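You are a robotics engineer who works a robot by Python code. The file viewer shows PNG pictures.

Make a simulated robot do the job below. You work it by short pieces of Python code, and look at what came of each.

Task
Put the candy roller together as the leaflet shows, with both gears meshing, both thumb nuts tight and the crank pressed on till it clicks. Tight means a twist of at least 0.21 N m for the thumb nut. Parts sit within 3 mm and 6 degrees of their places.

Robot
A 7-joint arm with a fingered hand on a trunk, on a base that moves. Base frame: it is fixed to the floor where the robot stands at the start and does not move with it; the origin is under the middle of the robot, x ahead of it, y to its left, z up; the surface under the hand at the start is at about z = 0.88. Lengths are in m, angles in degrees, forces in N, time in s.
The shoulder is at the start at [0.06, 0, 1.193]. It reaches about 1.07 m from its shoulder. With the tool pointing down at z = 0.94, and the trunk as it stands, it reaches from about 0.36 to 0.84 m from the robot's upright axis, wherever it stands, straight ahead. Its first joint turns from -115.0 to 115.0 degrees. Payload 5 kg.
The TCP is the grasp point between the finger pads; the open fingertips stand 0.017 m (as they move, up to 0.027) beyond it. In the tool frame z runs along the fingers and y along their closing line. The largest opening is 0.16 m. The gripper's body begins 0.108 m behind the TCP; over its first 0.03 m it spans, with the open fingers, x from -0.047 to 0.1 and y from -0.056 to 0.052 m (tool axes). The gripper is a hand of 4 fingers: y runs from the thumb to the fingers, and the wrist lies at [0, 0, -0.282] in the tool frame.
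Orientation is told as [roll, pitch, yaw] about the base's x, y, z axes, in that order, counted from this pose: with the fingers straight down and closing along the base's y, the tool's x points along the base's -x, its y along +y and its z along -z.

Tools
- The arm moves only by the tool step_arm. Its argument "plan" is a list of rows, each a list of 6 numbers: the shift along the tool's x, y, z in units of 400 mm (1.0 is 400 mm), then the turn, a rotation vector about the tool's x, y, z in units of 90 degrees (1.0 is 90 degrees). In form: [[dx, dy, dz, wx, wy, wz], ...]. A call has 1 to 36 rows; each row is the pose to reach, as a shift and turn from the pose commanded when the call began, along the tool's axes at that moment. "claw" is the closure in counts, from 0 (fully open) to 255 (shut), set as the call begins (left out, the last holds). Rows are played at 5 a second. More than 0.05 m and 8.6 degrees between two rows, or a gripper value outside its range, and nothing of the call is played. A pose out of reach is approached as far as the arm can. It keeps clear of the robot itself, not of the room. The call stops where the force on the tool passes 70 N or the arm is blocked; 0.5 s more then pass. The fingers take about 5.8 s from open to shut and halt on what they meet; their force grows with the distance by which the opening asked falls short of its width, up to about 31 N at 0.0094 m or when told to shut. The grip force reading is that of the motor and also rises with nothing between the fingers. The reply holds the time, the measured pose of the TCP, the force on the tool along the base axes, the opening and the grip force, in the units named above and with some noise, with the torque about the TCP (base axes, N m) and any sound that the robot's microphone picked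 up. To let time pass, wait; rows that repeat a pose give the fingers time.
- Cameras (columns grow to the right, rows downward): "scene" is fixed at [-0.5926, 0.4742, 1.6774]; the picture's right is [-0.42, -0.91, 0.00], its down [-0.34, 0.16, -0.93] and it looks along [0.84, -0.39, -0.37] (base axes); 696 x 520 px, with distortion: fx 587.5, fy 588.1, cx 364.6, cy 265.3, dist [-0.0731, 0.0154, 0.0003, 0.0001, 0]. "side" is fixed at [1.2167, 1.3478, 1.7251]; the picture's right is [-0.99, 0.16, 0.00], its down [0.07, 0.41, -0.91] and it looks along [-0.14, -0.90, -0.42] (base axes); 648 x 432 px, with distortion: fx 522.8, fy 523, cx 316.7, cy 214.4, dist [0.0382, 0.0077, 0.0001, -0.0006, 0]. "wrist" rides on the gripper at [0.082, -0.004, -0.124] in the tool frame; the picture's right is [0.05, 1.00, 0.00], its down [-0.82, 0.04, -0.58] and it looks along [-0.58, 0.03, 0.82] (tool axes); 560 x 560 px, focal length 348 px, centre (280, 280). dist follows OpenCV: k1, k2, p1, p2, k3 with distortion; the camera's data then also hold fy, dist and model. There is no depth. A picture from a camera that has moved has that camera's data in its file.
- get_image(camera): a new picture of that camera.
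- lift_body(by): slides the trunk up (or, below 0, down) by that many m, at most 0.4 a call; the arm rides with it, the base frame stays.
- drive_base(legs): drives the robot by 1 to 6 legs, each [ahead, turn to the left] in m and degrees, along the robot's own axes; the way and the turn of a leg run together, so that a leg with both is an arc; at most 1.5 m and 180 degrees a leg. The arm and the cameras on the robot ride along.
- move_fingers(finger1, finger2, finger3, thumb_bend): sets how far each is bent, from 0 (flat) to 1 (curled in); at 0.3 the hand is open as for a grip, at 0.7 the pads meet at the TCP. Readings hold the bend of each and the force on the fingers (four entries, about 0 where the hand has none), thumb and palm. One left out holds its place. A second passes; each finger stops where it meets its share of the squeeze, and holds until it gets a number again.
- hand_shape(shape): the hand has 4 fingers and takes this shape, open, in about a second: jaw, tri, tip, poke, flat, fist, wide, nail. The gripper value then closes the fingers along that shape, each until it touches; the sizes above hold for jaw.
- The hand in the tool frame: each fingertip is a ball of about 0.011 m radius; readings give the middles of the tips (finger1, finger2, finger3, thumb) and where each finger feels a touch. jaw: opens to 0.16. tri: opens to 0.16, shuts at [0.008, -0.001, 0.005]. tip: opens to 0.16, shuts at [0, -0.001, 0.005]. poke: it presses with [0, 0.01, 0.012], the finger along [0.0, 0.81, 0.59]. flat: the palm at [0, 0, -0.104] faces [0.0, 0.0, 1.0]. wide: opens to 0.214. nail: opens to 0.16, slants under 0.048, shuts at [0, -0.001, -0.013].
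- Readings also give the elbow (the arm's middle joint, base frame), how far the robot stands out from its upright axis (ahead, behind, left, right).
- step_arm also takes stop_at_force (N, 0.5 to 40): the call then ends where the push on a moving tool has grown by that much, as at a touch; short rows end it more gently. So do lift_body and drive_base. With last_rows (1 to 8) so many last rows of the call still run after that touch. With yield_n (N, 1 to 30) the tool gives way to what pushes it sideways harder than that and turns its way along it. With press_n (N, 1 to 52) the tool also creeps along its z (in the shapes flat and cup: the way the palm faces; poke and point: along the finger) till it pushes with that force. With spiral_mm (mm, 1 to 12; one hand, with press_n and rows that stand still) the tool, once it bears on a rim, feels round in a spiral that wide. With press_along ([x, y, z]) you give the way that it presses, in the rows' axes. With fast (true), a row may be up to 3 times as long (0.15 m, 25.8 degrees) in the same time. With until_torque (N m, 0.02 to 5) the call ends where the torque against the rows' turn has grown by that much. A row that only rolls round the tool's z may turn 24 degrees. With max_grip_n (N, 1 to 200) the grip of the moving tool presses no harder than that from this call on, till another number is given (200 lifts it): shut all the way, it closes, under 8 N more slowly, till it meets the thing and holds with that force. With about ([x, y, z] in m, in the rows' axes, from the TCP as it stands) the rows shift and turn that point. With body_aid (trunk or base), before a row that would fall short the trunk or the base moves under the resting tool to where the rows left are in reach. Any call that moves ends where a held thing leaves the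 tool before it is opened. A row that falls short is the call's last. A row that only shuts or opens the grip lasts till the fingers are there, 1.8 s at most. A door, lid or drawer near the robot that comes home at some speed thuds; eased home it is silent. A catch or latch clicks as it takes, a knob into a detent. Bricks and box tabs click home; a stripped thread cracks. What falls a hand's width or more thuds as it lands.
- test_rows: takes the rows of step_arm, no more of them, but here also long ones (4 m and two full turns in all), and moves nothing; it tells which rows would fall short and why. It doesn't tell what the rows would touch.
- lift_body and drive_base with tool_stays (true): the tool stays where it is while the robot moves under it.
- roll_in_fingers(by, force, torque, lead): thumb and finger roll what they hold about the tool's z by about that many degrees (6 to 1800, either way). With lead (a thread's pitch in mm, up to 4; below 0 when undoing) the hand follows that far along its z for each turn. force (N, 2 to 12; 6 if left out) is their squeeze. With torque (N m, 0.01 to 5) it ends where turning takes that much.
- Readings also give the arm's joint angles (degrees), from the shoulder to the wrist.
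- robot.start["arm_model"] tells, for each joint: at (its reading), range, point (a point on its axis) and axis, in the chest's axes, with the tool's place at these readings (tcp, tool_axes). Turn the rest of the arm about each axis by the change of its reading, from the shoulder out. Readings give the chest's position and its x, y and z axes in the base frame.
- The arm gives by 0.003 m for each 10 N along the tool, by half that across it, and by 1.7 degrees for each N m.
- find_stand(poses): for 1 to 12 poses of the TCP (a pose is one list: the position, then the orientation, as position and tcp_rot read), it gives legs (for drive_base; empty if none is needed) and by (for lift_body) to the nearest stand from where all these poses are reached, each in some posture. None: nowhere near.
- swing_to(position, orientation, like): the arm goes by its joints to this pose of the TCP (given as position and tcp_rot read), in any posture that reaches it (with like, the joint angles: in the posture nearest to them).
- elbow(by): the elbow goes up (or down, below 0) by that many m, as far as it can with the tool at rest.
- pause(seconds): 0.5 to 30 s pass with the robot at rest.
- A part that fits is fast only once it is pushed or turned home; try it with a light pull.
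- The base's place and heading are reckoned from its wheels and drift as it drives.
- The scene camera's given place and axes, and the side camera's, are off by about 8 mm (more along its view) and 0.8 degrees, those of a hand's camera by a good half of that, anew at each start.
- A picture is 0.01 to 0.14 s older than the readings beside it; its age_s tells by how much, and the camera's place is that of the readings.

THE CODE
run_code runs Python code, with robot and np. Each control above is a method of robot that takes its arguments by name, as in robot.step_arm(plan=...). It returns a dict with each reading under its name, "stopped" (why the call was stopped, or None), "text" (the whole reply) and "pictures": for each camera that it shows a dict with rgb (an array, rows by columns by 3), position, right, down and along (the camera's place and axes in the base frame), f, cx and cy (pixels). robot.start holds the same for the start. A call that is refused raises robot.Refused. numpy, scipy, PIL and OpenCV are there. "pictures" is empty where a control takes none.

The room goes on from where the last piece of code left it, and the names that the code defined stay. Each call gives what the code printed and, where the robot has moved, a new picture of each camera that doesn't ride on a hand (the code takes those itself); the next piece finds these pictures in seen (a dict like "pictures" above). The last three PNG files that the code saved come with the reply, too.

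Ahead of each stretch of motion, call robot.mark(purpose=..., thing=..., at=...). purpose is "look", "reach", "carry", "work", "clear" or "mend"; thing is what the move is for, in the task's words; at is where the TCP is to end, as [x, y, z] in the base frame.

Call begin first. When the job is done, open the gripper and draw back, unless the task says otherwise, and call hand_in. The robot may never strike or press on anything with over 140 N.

Request:
begin()

```text
The code runs in /workdir/runs/start0.
time_s: 0.0
position: [0.4545, 0.2998, 1.2085]
tcp_rot: [0.0, 0.0, 0.0]
ft_force: [0.2, 0.3, -0.4]
ft_torque: [0.05, 0.01, 0.01]
grip_width: 0.1598
finger_force: 0.0
shape: jaw
bend: [0.3, 0.3, 0.3, 0.3]
finger forces: [0.1, 0.1, 0.0, 0.0, 0.1, 0.0]
fingertips: [[0.0301, 0.09, 0.0076], [0.0004, 0.0902, 0.0074], [-0.03, 0.0899, 0.0067], [0.0003, -0.0922, 0.0042]]
joint angles: [-13.2, 11.4, 27.6, 96.5, -31.0, 87.3, -73.7]
elbow: [0.1643, 0.0427, 1.564]
trunk travel left (down, up): [-0.802, 0.188]
robot x, y, heading: [-0.0054, -0.001, -0.1]
stands out: [0.512, 0.302, 0.402, 0.345]
chest position: [-0.0003, 0.0003, 1.1925]
chest axes: [[1.0, 0.0, 0.0], [0.0, 1.0, -0.0001], [0.0, 0.0001, 1.0]]
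at 0 s; pictures: scene, side
```

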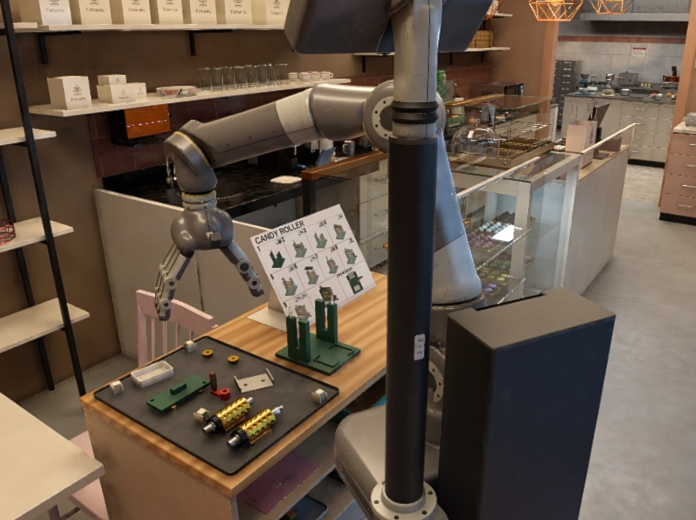

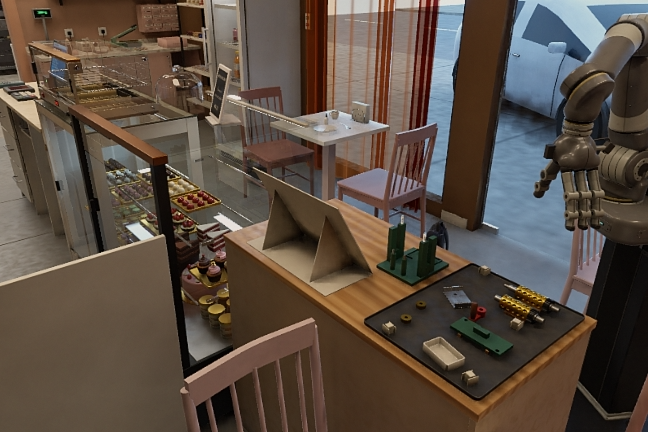

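```python
from PIL import Image
import cv2, json
print(robot.start.keys())
def save(a,name): Image.fromarray(a).save(name)
def crop(p,x0,y0,x1,y1,s,name):
    a=p['rgb'] if isinstance(p,dict) else p
    im=Image.fromarray(a[y0:y1,x0:x1]).resize((int((x1-x0)*s),int((y1-y0)*s)),Image.LANCZOS); im.save(name)
r=robot.get_image(camera='wrist'); print(r.keys(), r['text'])
w=r['pictures']['wrist']; print({k:v for k,v in w.items() if k!='rgb'})
sc=robot.start['pictures']['scene']; sd=robot.start['pictures']['side']
print({k:v for k,v in sc.items() if k!='rgb'})
crop(sc,240,195,390,335,7,'a.png'); crop(sc,80,290,380,490,4,'b.png'); crop(w,0,0,560,560,2,'c.png')
print(robot.start['arm_model'])
```

```text
dict_keys(['stopped', 'text', 'time_s', 'position', 'tcp_rot', 'ft_force', 'ft_torque', 'grip_width', 'finger_force', 'shape', 'bend', 'finger forces', 'fingertips', 'joint angles', 'elbow', 'trunk travel left (down, up)', 'robot x, y, heading', 'stands out', 'chest position', 'chest axes', 'pictures', 'arm_model'])
dict_keys(['stopped', 'text', 'taken', 'pictures']) taken
{'position': array([0.3748, 0.2945, 1.3327]), 'right': array([-5.240e-02,  9.987e-01,  6.000e-04]), 'down': array([0.8154, 0.0424, 0.5774]), 'along': array([ 0.5766,  0.0307, -0.8165]), 'f': 347.5, 'cx': 280.0, 'cy': 280.0, 'age_s': 0.036}
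{'position': array([-0.5926,  0.4742,  1.6774]), 'right': array([-0.4249, -0.9053,  0.    ]), 'down': array([-0.3356,  0.1575, -0.9288]), 'along': array([ 0.8408, -0.3946, -0.3707]), 'f': 587.5, 'cx': 364.6, 'cy': 265.3, 'fy': 588.1, 'dist': array([-0.0731,  0.0154,  0.0003,  0.0001,  0.    ]), 'model': 'radial', 'age_s': 0.033}
{'at': [-13.19, 11.41, 27.56, 96.49, -30.95, 87.3, -73.66], 'range': [[-112.0, 112.0], [-18.0, 155.0], [-147.0, 147.0], [2.0, 147.0], [-164.0, 164.0], [-164.0, 164.0], [-172.0, 172.0]], 'point': [[0.06, -0.0002, -0.0999], [0.06, -0.0002, 0.0001], [0.0823, 0.005, 0.1138], [0.1637, 0.0429, 0.3724], [0.2644, 0.128, 0.3743], [0.4553, 0.299, 0.2981], [0.4553, 0.299, 0.2281]], 'axis': [[0.0, 0.0001, -1.0], [-0.2282, 0.9736, 0.0001], [0.1925, 0.045, 0.9803], [-0.6439, 0.7596, 0.0916], [0.714, 0.6396, -0.2849], [-0.2435, 0.8314, -0.4994], [0.0001, 0.0009, -1.0]], 'slides': [False, False, False, False, False, False, False], 'tcp': [0.4553, 0.2992, 0.0164], 'tool_axes': [[-1.0, 0.0, -0.0001], [0.0, 1.0, 0.0009], [0.0001, 0.0009, -1.0]]}
at 0 s; pictures: a.png, b.png, c.png
```

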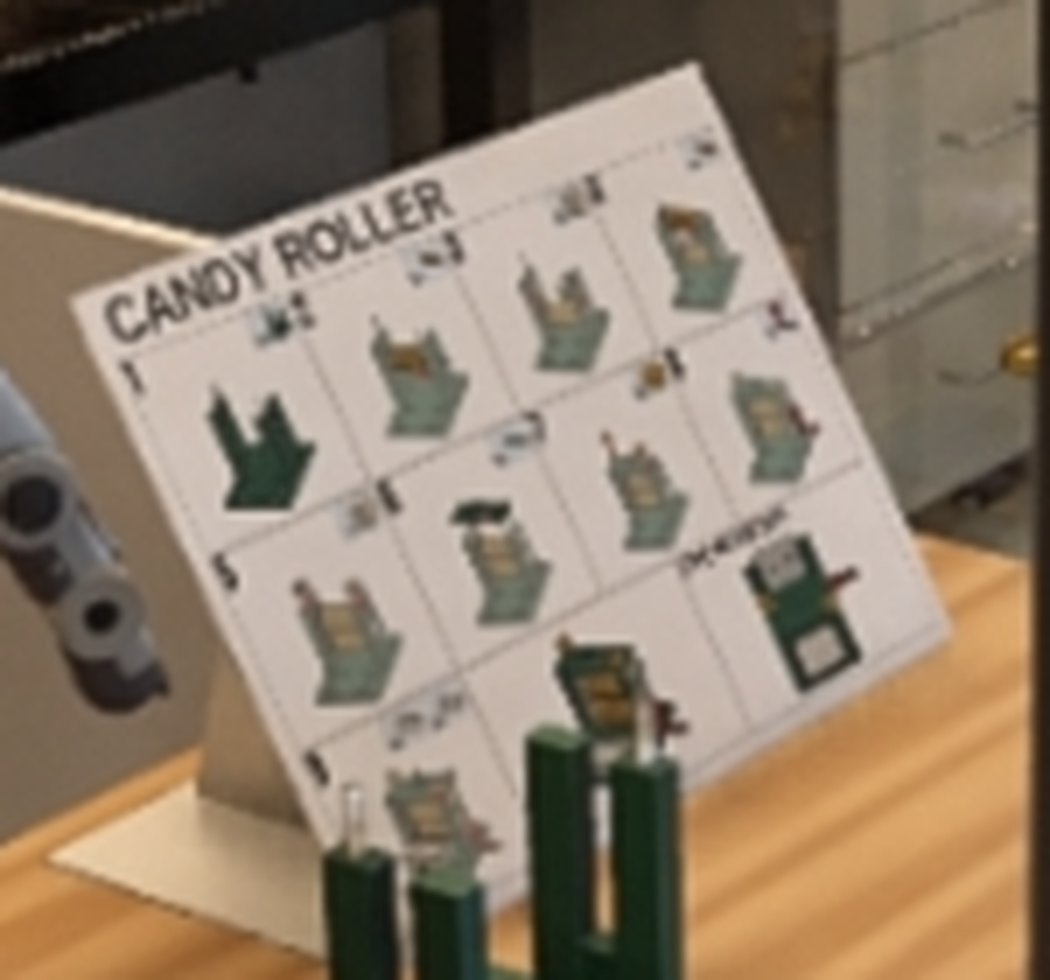

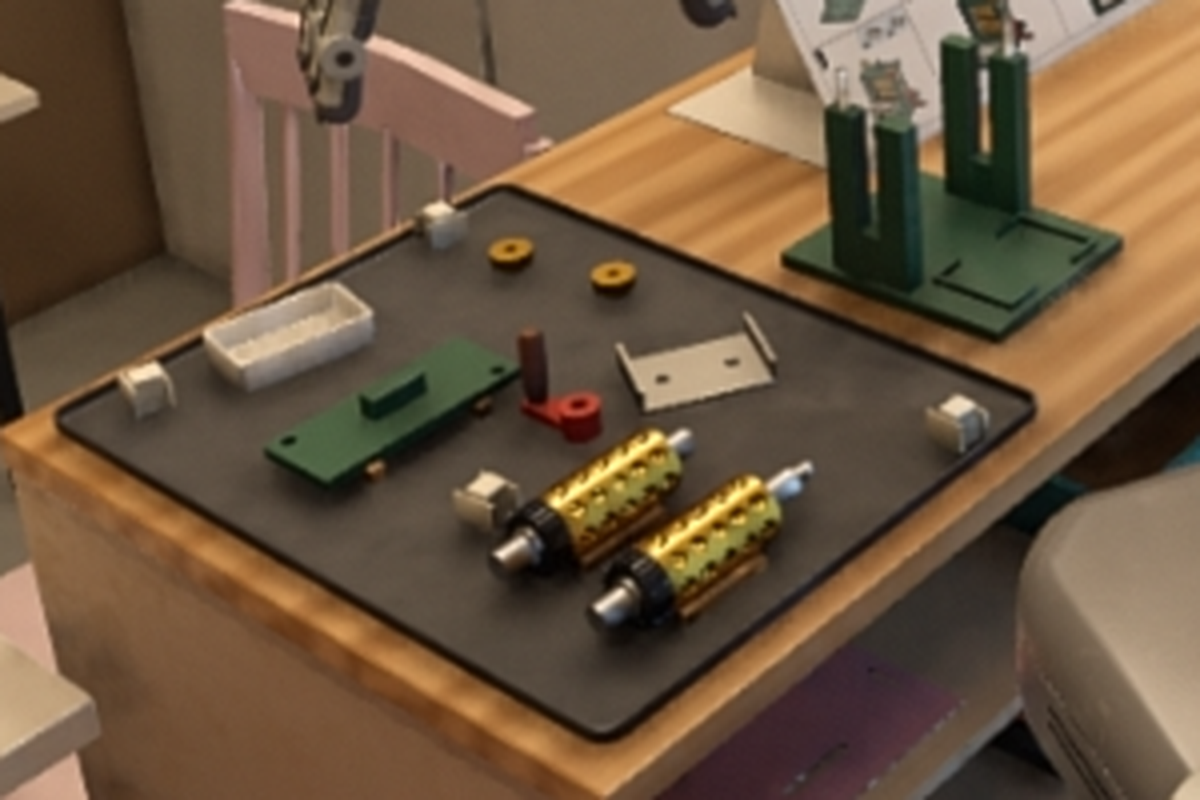

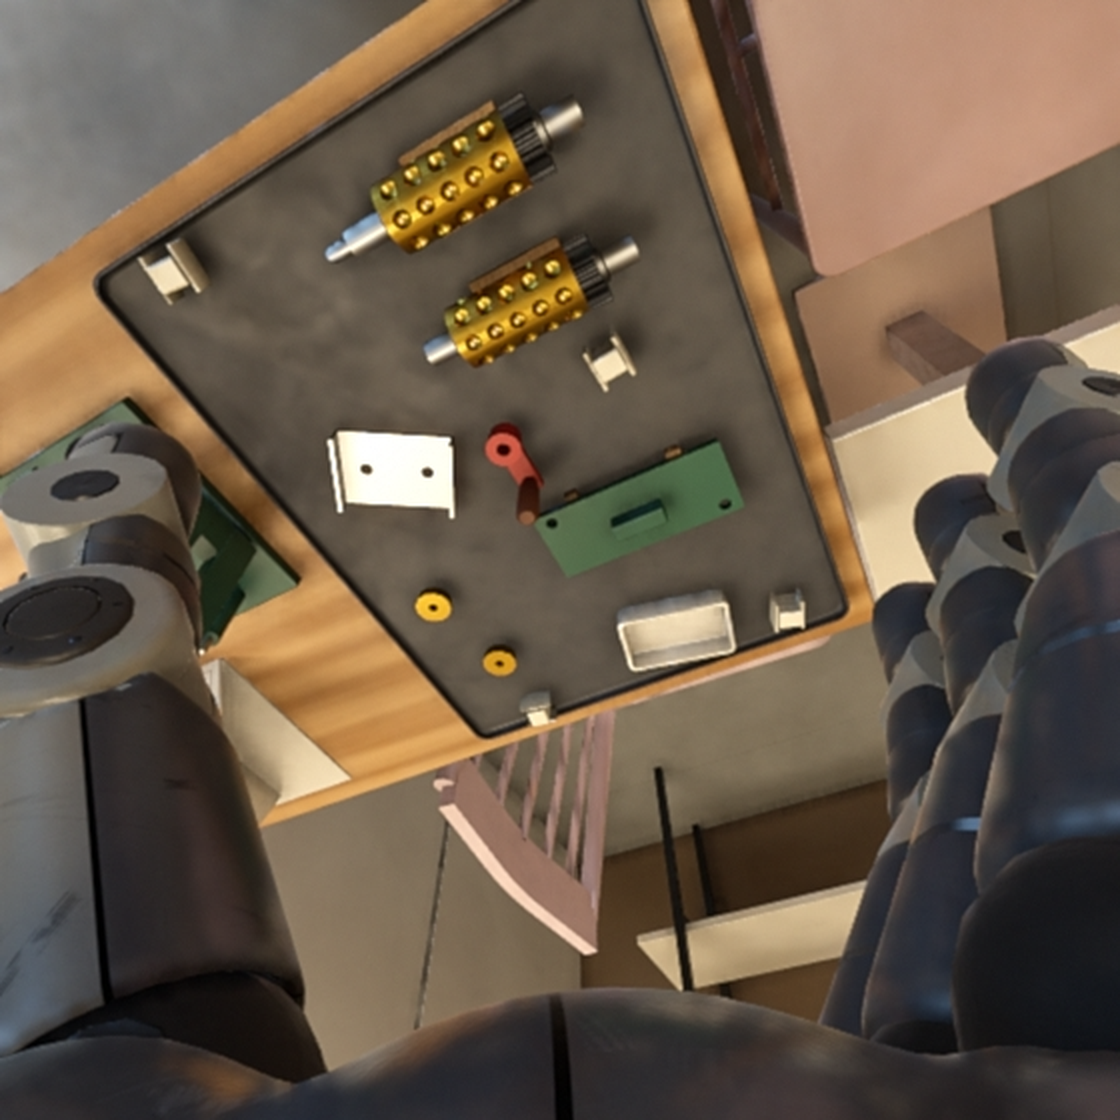

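```python
from scipy.spatial.transform import Rotation as Rot
np.set_printoptions(precision=4,suppress=True,linewidth=150)
def camK(p):
    return np.array([[p['f'],0,p['cx']],[0,p.get('fy',p['f']),p['cy']],[0,0,1.]]), np.array(p.get('dist',np.zeros(5)),float)
def camR(p):
    M=np.array([p['right'],p['down'],p['along']],float).T
    u,s,vt=np.linalg.svd(M); return u@vt
def ray(p,u,v):
    K,d=camK(p); q=cv2.undistortPoints(np.array([[[u,v]]],float),K,d)[0,0]
    x=camR(p)@np.array([q[0],q[1],1.]); return np.array(p['position'],float),x/np.linalg.norm(x)
def onz(p,u,v,z):
    o,d=ray(p,u,v); return o+d*(z-o[2])/d[2]
def proj(p,X):
    X=np.atleast_2d(np.array(X,float)); K,d=camK(p)
    Xc=(X-np.array(p['position']))@camR(p)
    return cv2.projectPoints(Xc,np.zeros(3),np.zeros(3),K,d)[0][:,0,:]
def tri(*obs):
    A=np.zeros((3,3));b=np.zeros(3)
    rs=[ray(*o) for o in obs]
    for o,d in rs:
        M=np.eye(3)-np.outer(d,d);A+=M;b+=M@o
    X=np.linalg.solve(A,b)
    return X,[round(float(np.linalg.norm(np.cross(X-o,d))),4) for o,d in rs]
w0=w
crop(sd,350,200,610,410,5,'a.png')
crop(w,140,30,400,380,4,'b.png')
crop(sc,260,280,370,385,10,'c.png')
for n,uv in dict(f1=(276,355),f2=(330,374),f3=(361,350),lf1=(247,318),lfr=(376,286),m1=(94,394),m2=(206,336),m3=(338,391),m4=(230,475)).items(): print(n,onz(sc,*uv,0.88))
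print(tri((sc,250,238),(sd,338,208)),tri((sc,339.5,204),(sd,254,168)))
```

```text
f1 [0.7349 0.1111 0.88  ]
f2 [0.588  0.0159 0.88  ]
f3 [ 0.6636 -0.1046  0.88  ]
lf1 [0.9803 0.1256 0.88  ]
lfr [ 1.0297 -0.3296  0.88  ]
m1 [0.7399 0.5644 0.88  ]
m2 [0.9189 0.2603 0.88  ]
m3 [0.5102 0.0269 0.88  ]
m4 [0.3314 0.3301 0.88  ]
(array([0.9556, 0.1   , 1.1468]), [0.0095, 0.0095]) (array([ 1.1617, -0.2584,  1.1472]), [0.0073, 0.0073])
at 0 s; pictures: a.png, b.png, c.png
```

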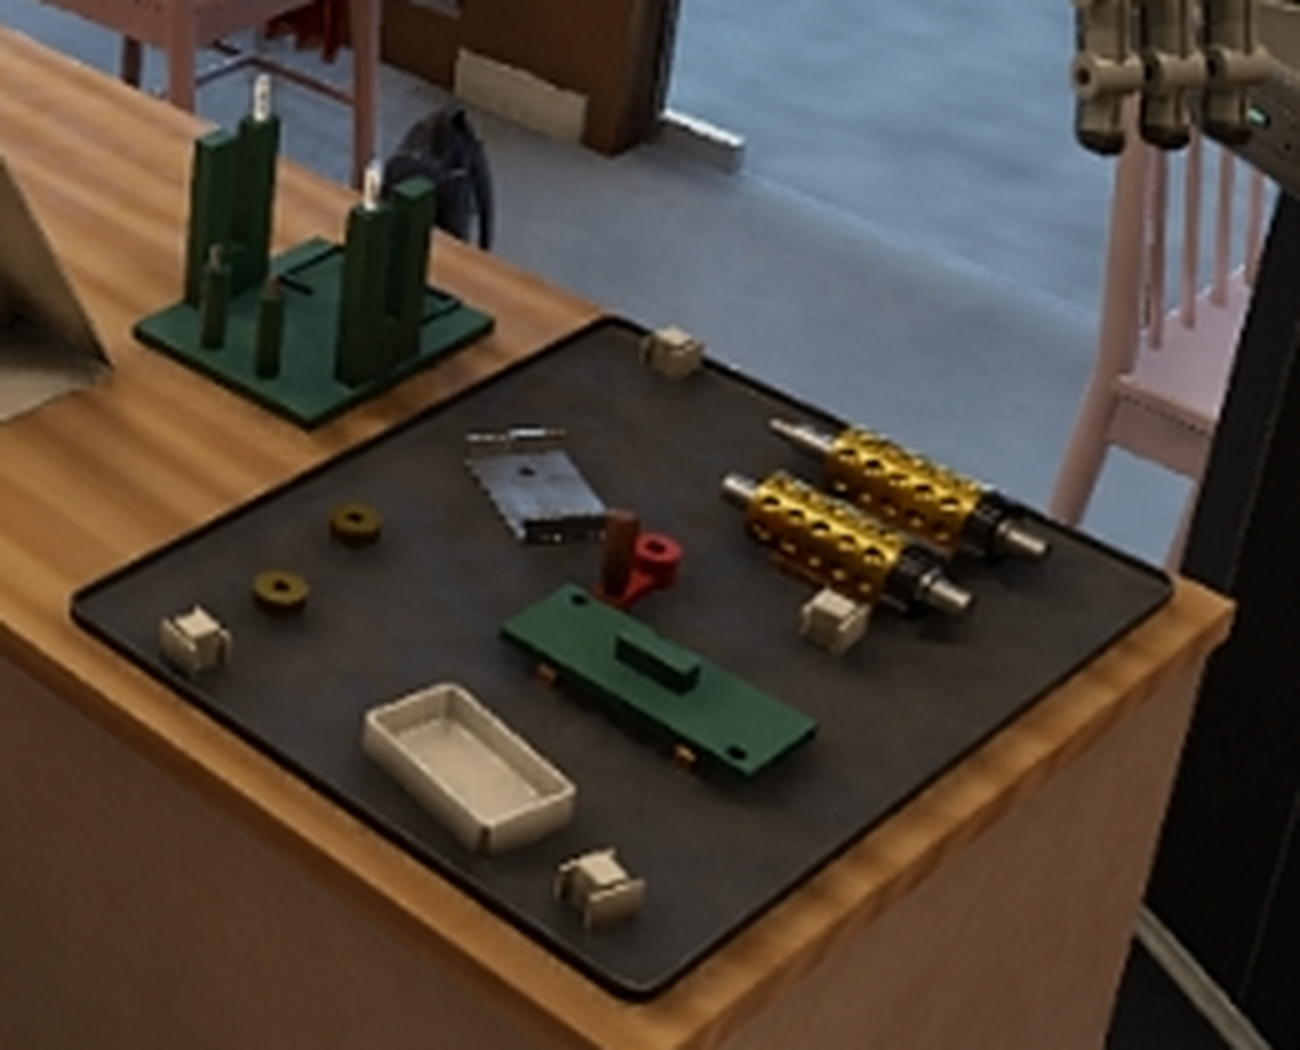

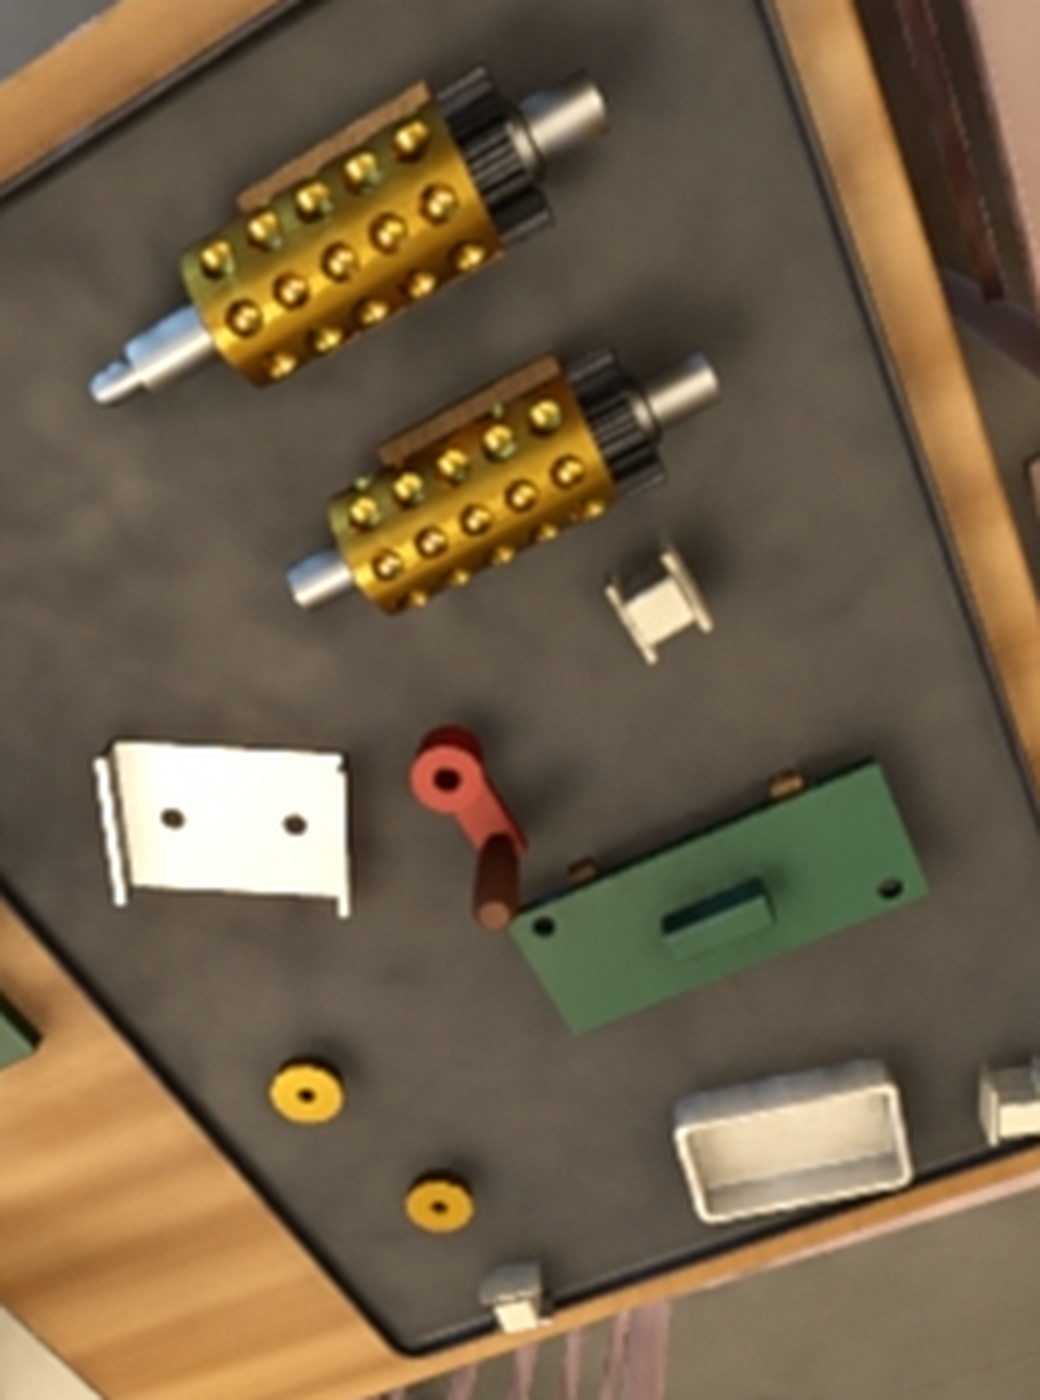

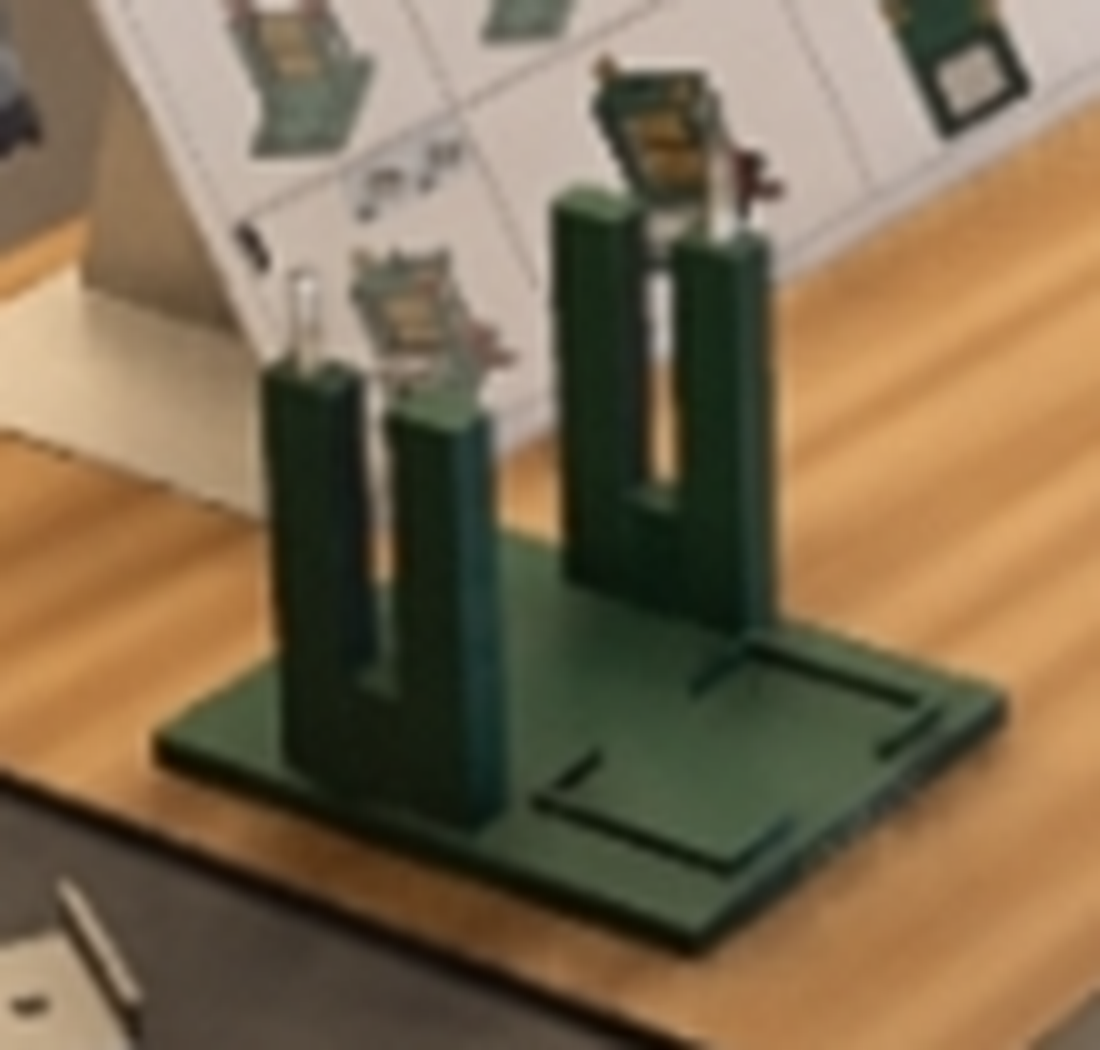

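```python
R0=np.diag([-1.,1,-1])
def RPY(r,p,y): return Rot.from_euler('xyz',[r,p,y],degrees=True).as_matrix()@R0
def toRPY(R): return Rot.from_matrix(R@R0.T).as_euler('xyz',degrees=True)
for i in range(4):
    w=robot.get_image(camera='wrist')['pictures']['wrist']; print(w['position'],w['along'],w['right'],np.abs(w['rgb'].astype(int)-w0['rgb']).mean())
S=dict(p=np.array([0.455,0.2995,1.2087]),R=RPY(0,0,0))
def row(p,R,p0=None,Rc=None):
    p0=S['p'] if p0 is None else p0; Rc=S['R'] if Rc is None else Rc
    return [float(x) for x in np.r_[Rc.T@(np.array(p)-p0)/0.4, Rot.from_matrix(Rc.T@R).as_rotvec(degrees=True)/90]]
t=robot.test_rows(plan=[row([0.856,-0.195,1.10],RPY(0,-26,30))]); print(t)
for n,uv,z in [('blkA',(84,136),0.905),('blkB',(304,182),.905),('blkC',(394,308),.905),('blkD',(269,358),.905),('nut1',(216.5,303.5),.89),('nut2',(250,331.5),.89),('tray',(338,318),.90),('bridge',(319,262),.91),('crank',(251.5,224.5),.90),('chute',(198,235),.885),('rol1',(226,92),.905),('rol2',(258,153),.905)]:
    X=onz(w0,*uv,z); print(n,X,np.hypot(*X[:2]))
print(robot.find_stand(poses=[[0.86,0.31,0.90,0,0,30],[0.72,0.52,0.90,0,0,30],[0.42,0.24,0.90,0,0,30],[0.7,0,1.1,0,0,30]]))
```

```text
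[0.3748 0.2945 1.3327] [ 0.5766  0.0307 -0.8165] [-0.0524  0.9987  0.0006] 10.626847363945577
[0.3748 0.2945 1.3327] [ 0.5766  0.0307 -0.8165] [-0.0524  0.9987  0.0006] 3.464937287414966
[0.3748 0.2945 1.3327] [ 0.5766  0.0307 -0.8165] [-0.0524  0.9987  0.0006] 4.582959183673469
[0.3748 0.2945 1.3327] [ 0.5766  0.0307 -0.8165] [-0.0524  0.9987  0.0006] 11.7821768707483
{'stopped': None, 'text': 'every row is in reach\nfingertips at the last pose, as now bent (base frame): [[0.791, -0.129, 1.081], [0.814, -0.116, 1.094], [0.837, -0.102, 1.107], [0.904, -0.274, 1.097]]', 'every row is in reach': '', 'fingertips at the last pose, as now bent (base frame)': [[0.791, -0.129, 1.081], [0.814, -0.116, 1.094], [0.837, -0.102, 1.107], [0.904, -0.274, 1.097]], 'pictures': {}}
blkA [0.4834 0.0717 0.905 ] 0.4887198693096115
blkB [0.5246 0.3328 0.905 ] 0.6212754468528368
blkC [0.7221 0.4955 0.905 ] 0.8757707015736987
blkD [0.8488 0.2999 0.905 ] 0.900213051169085
nut1 [0.7399 0.2097 0.89  ] 0.7690702080200813
nut2 [0.7999 0.2647 0.89  ] 0.8425799296906303
tray [0.7522 0.4106 0.9   ] 0.8569627198109557
bridge [0.6387 0.3647 0.91  ] 0.7355387406461893
crank [0.5894 0.2669 0.9   ] 0.6469936722528206
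chute [0.6176 0.1888 0.885 ] 0.6457796808593059
rol1 [0.4292 0.2387 0.905 ] 0.4910873318838413
rol2 [0.4921 0.2745 0.905 ] 0.5635236003283763
{'stopped': None, 'text': 'legs: None\nby: None', 'legs': None, 'by': None, 'pictures': {}}
at 0 s; pictures: scene, side
```

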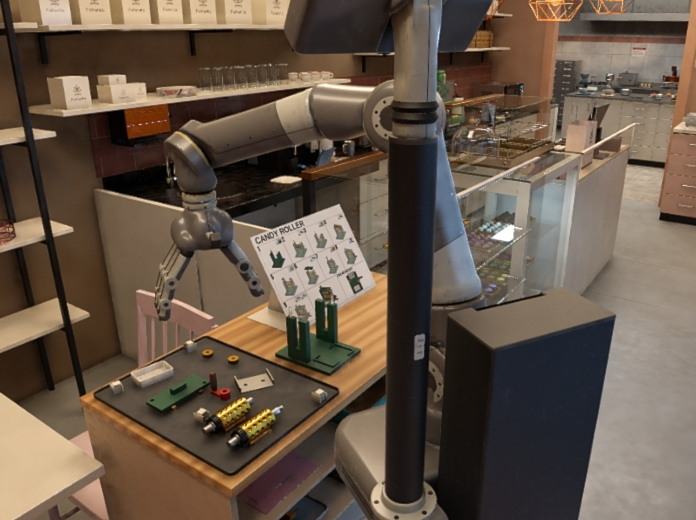

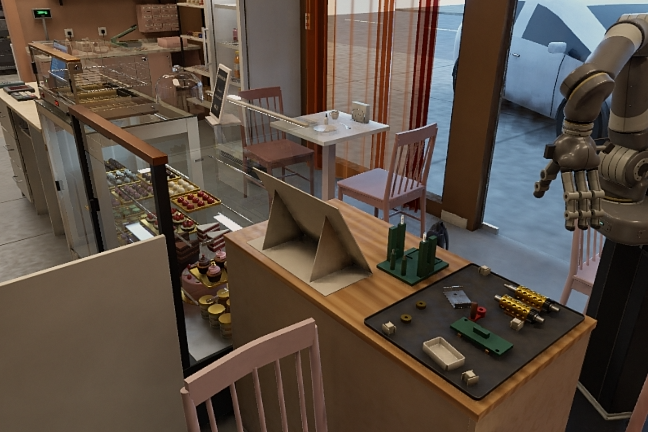

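```python
for ps in [[0.85,0.30,0.905,0,0,30],[0.72,0.50,0.905,0,0,30],[0.42,0.24,0.905,0,0,30],[0.7,0,1.1,0,0,30],[0.85,0.30,0.905,0,-15,30],[0.8,0.265,0.89,0,0,30],[0.75,0.41,0.9,0,0,30]]:
    print(ps,robot.find_stand(poses=[ps])['text'].replace('\n',' '),'|',robot.test_rows(plan=[row(ps[:3],RPY(*ps[3:]))])['text'].split('\nfingertips')[0])
print(robot.find_stand(poses=[[0.85,0.30,0.905,0,0,30],[0.72,0.50,0.905,0,0,30],[0.7,0,1.1,0,0,30]])['text'])
# table edge
for uv in [(232,491),(385,369),(80,398)]: print(onz(sc,*uv,0.88))
for uv in [(0,146),(100,88),(210,0)]: print(onz(w0,*uv,0.88))
```

```text
[0.85, 0.3, 0.905, 0, 0, 30] legs: [[0.0, -26.6], [0.1677, 0.0], [0.0, 26.6]] by: 0.0 | would fall short: row 1 (row 1: the arm is stretched; short by 0.085 m and 5.0 degrees; no clear posture reaches the last pose from here; it does with the base 0.2 m ahead and 0.0 to the left; it does with the tool turned by [15.0, -26.0, 0.0] degrees about the base axes; with body_aid the robot looks for a place from which the rows are in reach)
[0.72, 0.5, 0.905, 0, 0, 30] legs: [[0.0, 45.0], [0.1061, 0.0], [0.0, -45.0]] by: 0.0 | would fall short: row 1 (row 1: the arm is stretched; short by 0.061 m and 4.0 degrees; no clear posture reaches the last pose from here; it does with the base 0.2 m ahead and 0.0 to the left; it does with the tool turned by [29.0, -8.0, 0.0] degrees about the base axes; with body_aid the robot looks for a place from which the rows are in reach)
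[0.42, 0.24, 0.905, 0, 0, 30] legs: [] by: 0.0 | every row is in reach
[0.7, 0, 1.1, 0, 0, 30] legs: [[0.075, 0.0]] by: 0.0 | every row is in reach
[0.85, 0.3, 0.905, 0, -15, 30] legs: [[0.0, -26.6], [0.1677, 0.0], [0.0, 26.6]] by: 0.0 | every row is in reach
[0.8, 0.265, 0.89, 0, 0, 30] legs: [[0.0, -26.6], [0.1677, 0.0], [0.0, 26.6]] by: 0.0 | every row is in reach
[0.75, 0.41, 0.9, 0, 0, 30] legs: [[0.0, 45.0], [0.1061, 0.0], [0.0, -45.0]] by: 0.0 | would fall short: row 1 (row 1: the arm is stretched; short by 0.026 m and 2.0 degrees; no clear posture reaches the last pose from here; it does with the base 0.1 m ahead and 0.0 to the left; it does with the tool turned by [29.0, -8.0, 0.0] degrees about the base axes; with body_aid the robot looks for a place from which the rows are in reach)
legs: None
by: None
[0.2868 0.3369 0.88  ]
[ 0.5505 -0.1196  0.88  ]
[0.7356 0.5961 0.88  ]
[ 0.5073 -0.0496  0.88  ]
[0.4359 0.0912 0.88  ]
[0.3501 0.2222 0.88  ]
at 0 s; pictures: scene, side
```

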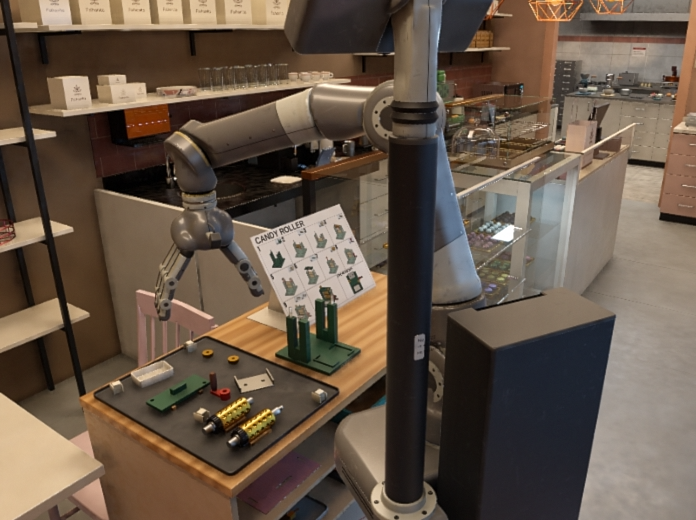

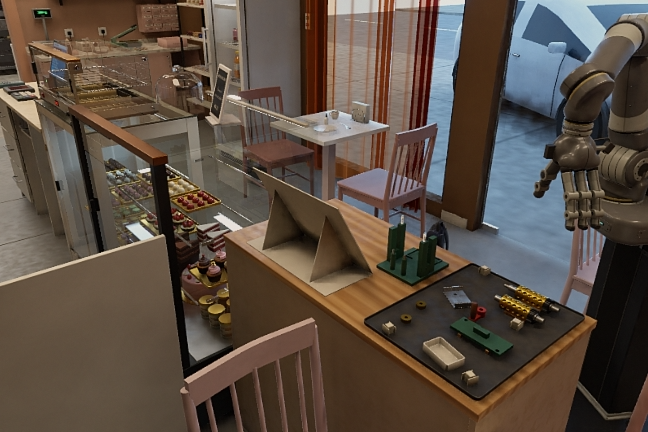

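```python
a=sd['rgb'][0:432,500:648].astype(float); a=(255*(a/255)**0.5).astype(np.uint8)
Image.fromarray(a).resize((148*3,432*3),Image.LANCZOS).save('a.png')
for uv in [(603,418),(580,385),(648,415)]: print(onz(sd,*uv,0.0),onz(sd,*uv,0.2))
print(proj(sd,[[0,0,0],[0,0,0.3],[0,0,0.9],[0.3,0,0.1],[0.06,0,1.09]]))
print(proj(sc,[[0,0,0.9],[0.06,0,1.09],[0.06,0,1.193],[0.2,0,0.95]]))
```

```text
[-0.2482 -0.1228  0.    ] [-0.0783  0.0477  0.2   ]
[-0.2725 -0.314   0.    ] [-0.0998 -0.1213  0.2   ]
[-0.4461 -0.1123  0.    ] [-0.2533  0.057   0.2   ]
[[565.6641 448.8818]
 [580.8182 390.1653]
 [618.7935 248.5286]
 [497.4147 439.0087]
 [615.8051 195.9691]]
[[469.9404 531.7346]
 [457.6389 419.6295]
 [461.7776 365.274 ]
 [412.6813 439.5175]]
at 0 s; pictures: a.png
```

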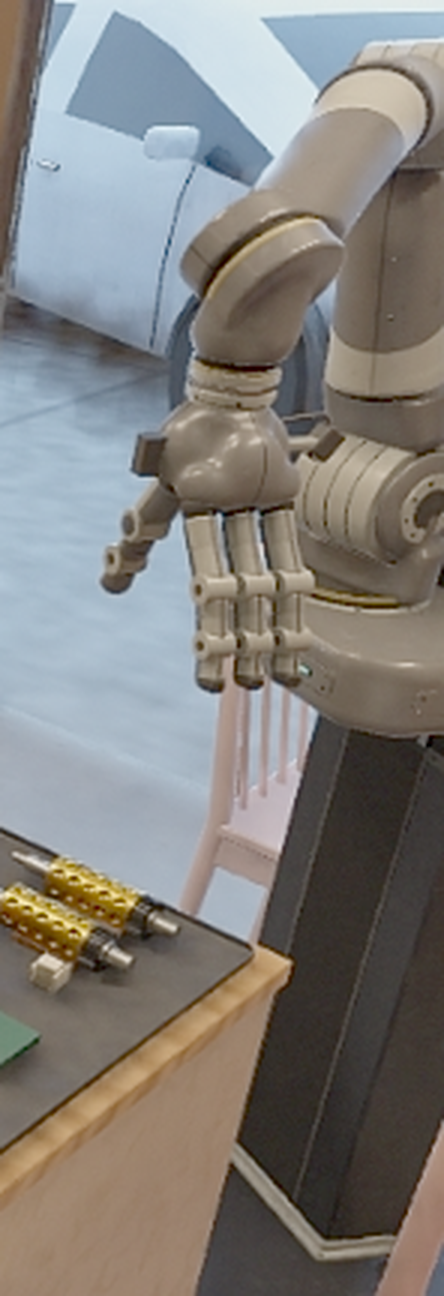

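```python
def brief(r):
    print({k:r.get(k) for k in ['stopped','time_s','position','tcp_rot','ft_force','ft_torque','grip_width','finger_force','finger forces','joint angles']})
def wrist(n=3):
    ps=[robot.get_image(camera='wrist')['pictures']['wrist'] for i in range(n)]
    p=dict(ps[-1]); p['rgb']=np.mean([q['rgb'] for q in ps],0).round().astype(np.uint8); return p
def fixed(cam,n=4):
    ps=[robot.get_image(camera=cam)['pictures'][cam] for i in range(n)]
    p=dict(ps[-1]); p['rgb']=np.mean([q['rgb'] for q in ps],0).round().astype(np.uint8); return p
W={}
W['s0']=wrist(); sc0=fixed('scene'); sd0=fixed('side')
robot.mark(purpose='reach',thing='candy roller parts on the mat',at=[0.55,0.30,1.209])
r=robot.drive_base(legs=[[0.095,0]]); print(r['text'])
W['s1']=wrist(); print(W['s1']['position'],W['s1']['along'])
crop(W['s1'],0,0,560,560,2,'a.png')
```

```text
time_s: 1.6
position: [0.5492, 0.2984, 1.2098]
tcp_rot: [0.0, 0.0, 0.0]
ft_force: [-0.3, 0.8, 0.7]
ft_torque: [0.0, -0.03, -0.01]
grip_width: 0.1598
finger_force: 0.1
shape: jaw
bend: [0.3, 0.3, 0.3, 0.3]
finger forces: [0.1, 0.0, 0.0, 0.0, 0.0, 0.0]
fingertips: [[0.0301, 0.09, 0.0076], [0.0004, 0.0902, 0.0074], [-0.03, 0.0899, 0.0067], [0.0003, -0.0922, 0.0042]]
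joint angles: [-13.2, 11.4, 27.6, 96.5, -31.0, 87.3, -73.7]
elbow: [0.2593, 0.0432, 1.5648]
trunk travel left (down, up): [-0.802, 0.188]
robot x, y, heading: [0.093, -0.0023, 0.1]
stands out: [0.511, 0.302, 0.402, 0.345]
chest position: [0.0935, 0.0008, 1.1939]
chest axes: [[1.0, 0.0006, 0.0003], [-0.0006, 1.0, -0.0001], [-0.0003, 0.0001, 1.0]]
[0.4675 0.2958 1.3333] [ 0.5762  0.0303 -0.8168]
at 2 s; pictures: scene, side, a.png
```

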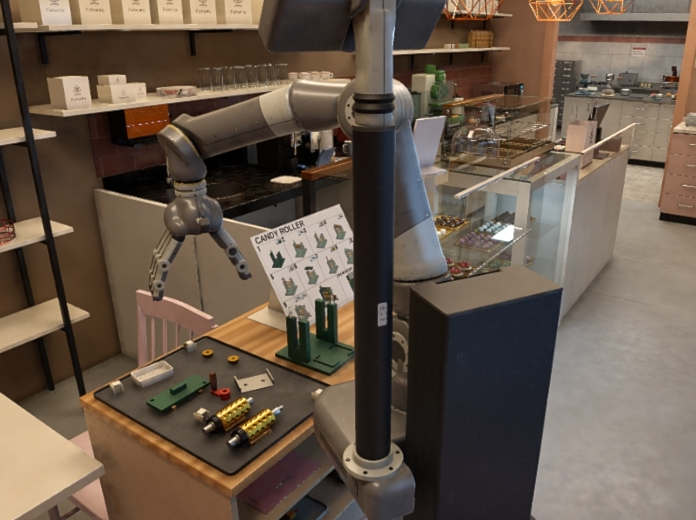

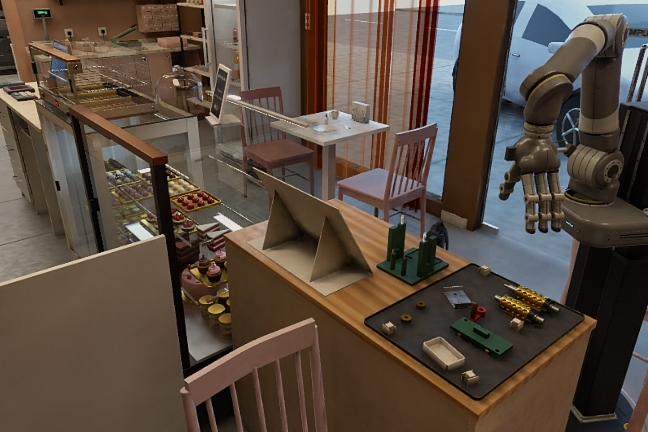

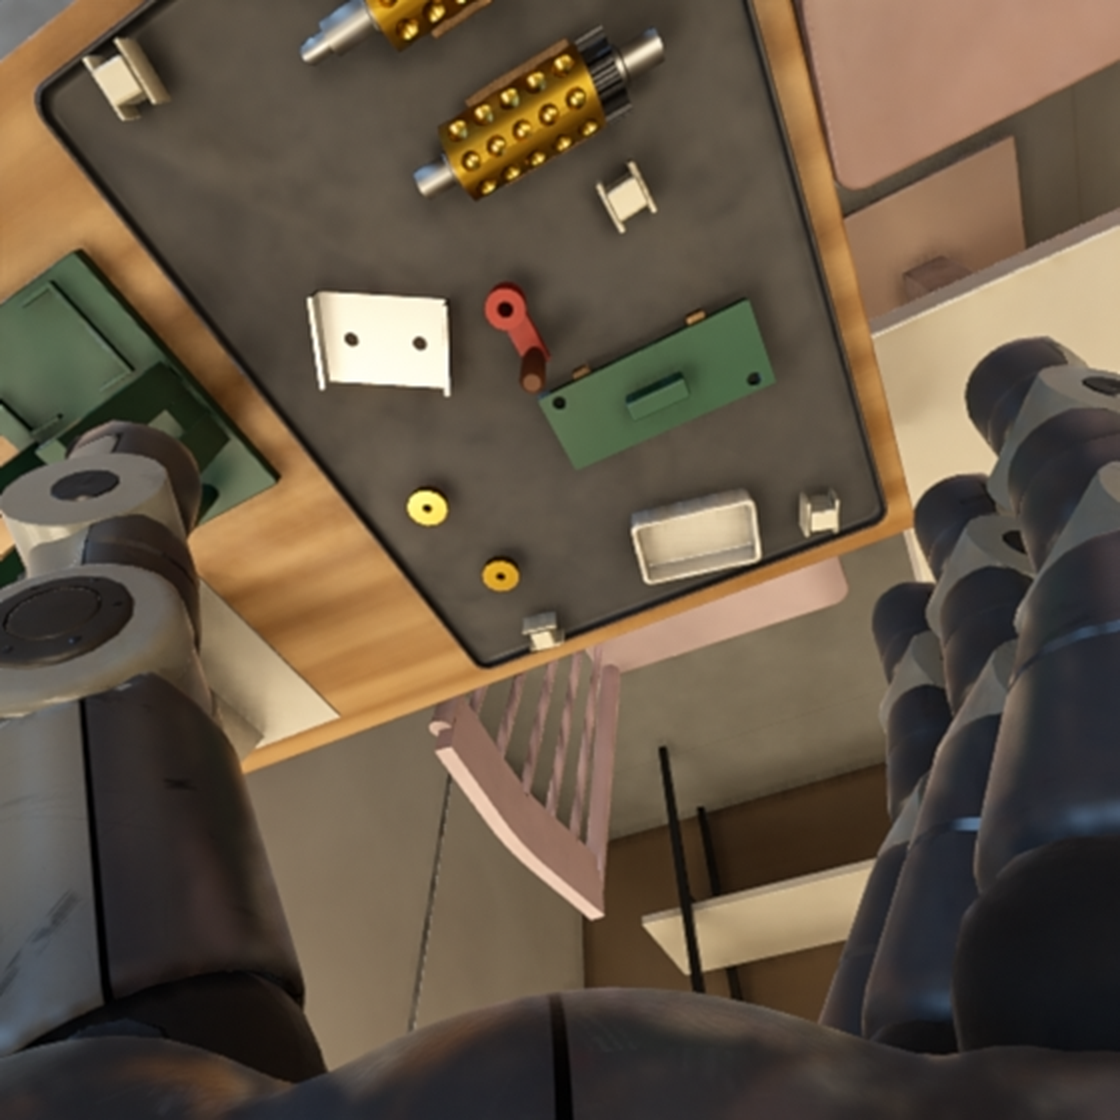

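```python
from scipy.spatial.transform import Slerp
from scipy.interpolate import CubicSpline, PchipInterpolator
RCT=R0.T@camR(w0)            # nominal camera axes in tool
PCT=np.array([0.0815,-0.004,-0.124])
def tcp_from_cam(p):
    R=camR(p)@RCT.T; return np.array(p['position'])-R@PCT,R
LOG=[]
def here():
    p=robot.get_image(camera='wrist')['pictures']['wrist']; return tcp_from_cam(p)
def sync():
    S['p'],S['R']=here()
def ang(Ra,Rb): return np.degrees(Rot.from_matrix(Ra.T@Rb).magnitude())
def path(wps,v=0.04,w=7.0,blend=0.04,p0=None,Rs=None):
    """smooth rows through waypoints [(p,R)], corners rounded"""
    P=[S['p'] if p0 is None else p0]+[np.array(a[0],float) for a in wps]; Rr=[S['R'] if Rs is None else Rs]+[a[1] for a in wps]
    L=[max(np.linalg.norm(P[i+1]-P[i])/v,ang(Rr[i],Rr[i+1])/w,1e-3) for i in range(len(wps))]
    T=np.r_[0,np.cumsum(L)]; sl=Slerp(T,Rot.from_matrix(np.array(Rr))); P=np.array(P)
    def pos(t): return np.array([np.interp(t,T,P[:,k]) for k in range(3)]).T
    tot=T[-1]
    n=int(np.ceil(tot+1.6)) if tot>0.3 else 1
    sp=np.minimum(1,np.minimum((np.arange(n)+1)/2.2,(n-np.arange(n)-0.3)/2.6)); ts=np.cumsum(sp)/sp.sum()*tot
    out=[]
    for t in ts:
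        h=min(blend/v,t,tot-t)
        out.append((pos(np.linspace(t-h,t+h,21)).mean(0) if h>1e-6 else pos(t),sl(min(t,tot)).as_matrix()))
    return out
def play(poses,quiet=False,**kw):
    rows=[row(p,R) for p,R in poses]
    r=robot.step_arm(plan=rows,**kw)
    S['p'],S['R']=np.array(poses[-1][0],float),poses[-1][1]
    hp,hR=here(); LOG.append((r,hp,hR,S['p'].copy(),S['R'].copy()))
    if not quiet:
        print('t',r['time_s'],'stop',r['stopped'],'| cmd',S['p'],'cam',hp,toRPY(hR).round(2),'read',r['position'],'F',r['ft_force'],'T',r['ft_torque'],'w',r['grip_width'],'gf',r['finger_force'],r['finger forces'],'J',r['joint angles'])
        extra=[l for l in r['text'].split('\n') if l.split(':')[0] not in robot.start]
        if extra: print('   >>',extra)
    S['r']=r
    return r
def go(wps,v=0.04,w=7.0,blend=0.04,hold=0,**kw):
    ps=path(wps,v,w,blend); ps+= [ps[-1]]*hold
    return play(ps,**kw)
def test(wps,**kw):
    ps=path(wps,**kw); 
    if len(ps)>36: ps=[ps[int(i)] for i in np.linspace(0,len(ps)-1,36)]
    return robot.test_rows(plan=[row(p,R) for p,R in ps])['text']
sync(); print(S)
robot.mark(purpose='look',thing='leaflet',at=[0.66,-0.02,1.16])
r=go([([0.66,-0.02,1.16],RPY(0,0,30))])
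W['f1']=wrist(); crop(W['f1'],0,0,560,560,2,'a.png')
```

```text
{'p': array([0.5489, 0.2997, 1.2093]), 'R': array([[-1.    ,  0.0009, -0.0005],
       [ 0.0009,  1.    ,  0.0001],
       [ 0.0005,  0.0001, -1.    ]])}
t 4.2 stop None | cmd [ 0.66 -0.02  1.16] cam [ 0.6614 -0.02    1.1607] [ 0.26  0.22 30.13] read [0.6607, -0.0201, 1.1598] F [0.8, -0.6, 0.3] T [0.0, -0.01, 0.03] w 0.1598 gf 0.0 [0.0, 0.1, 0.0, 0.1, 0.0, 0.0] J [14.6, 14.3, 14.3, 99.1, -26.4, 79.7, -142.1]
   >> ["joints allow a turn about the tool's z of: [320.0, -30.0]"]
at 4 s; pictures: scene, side, a.png
```

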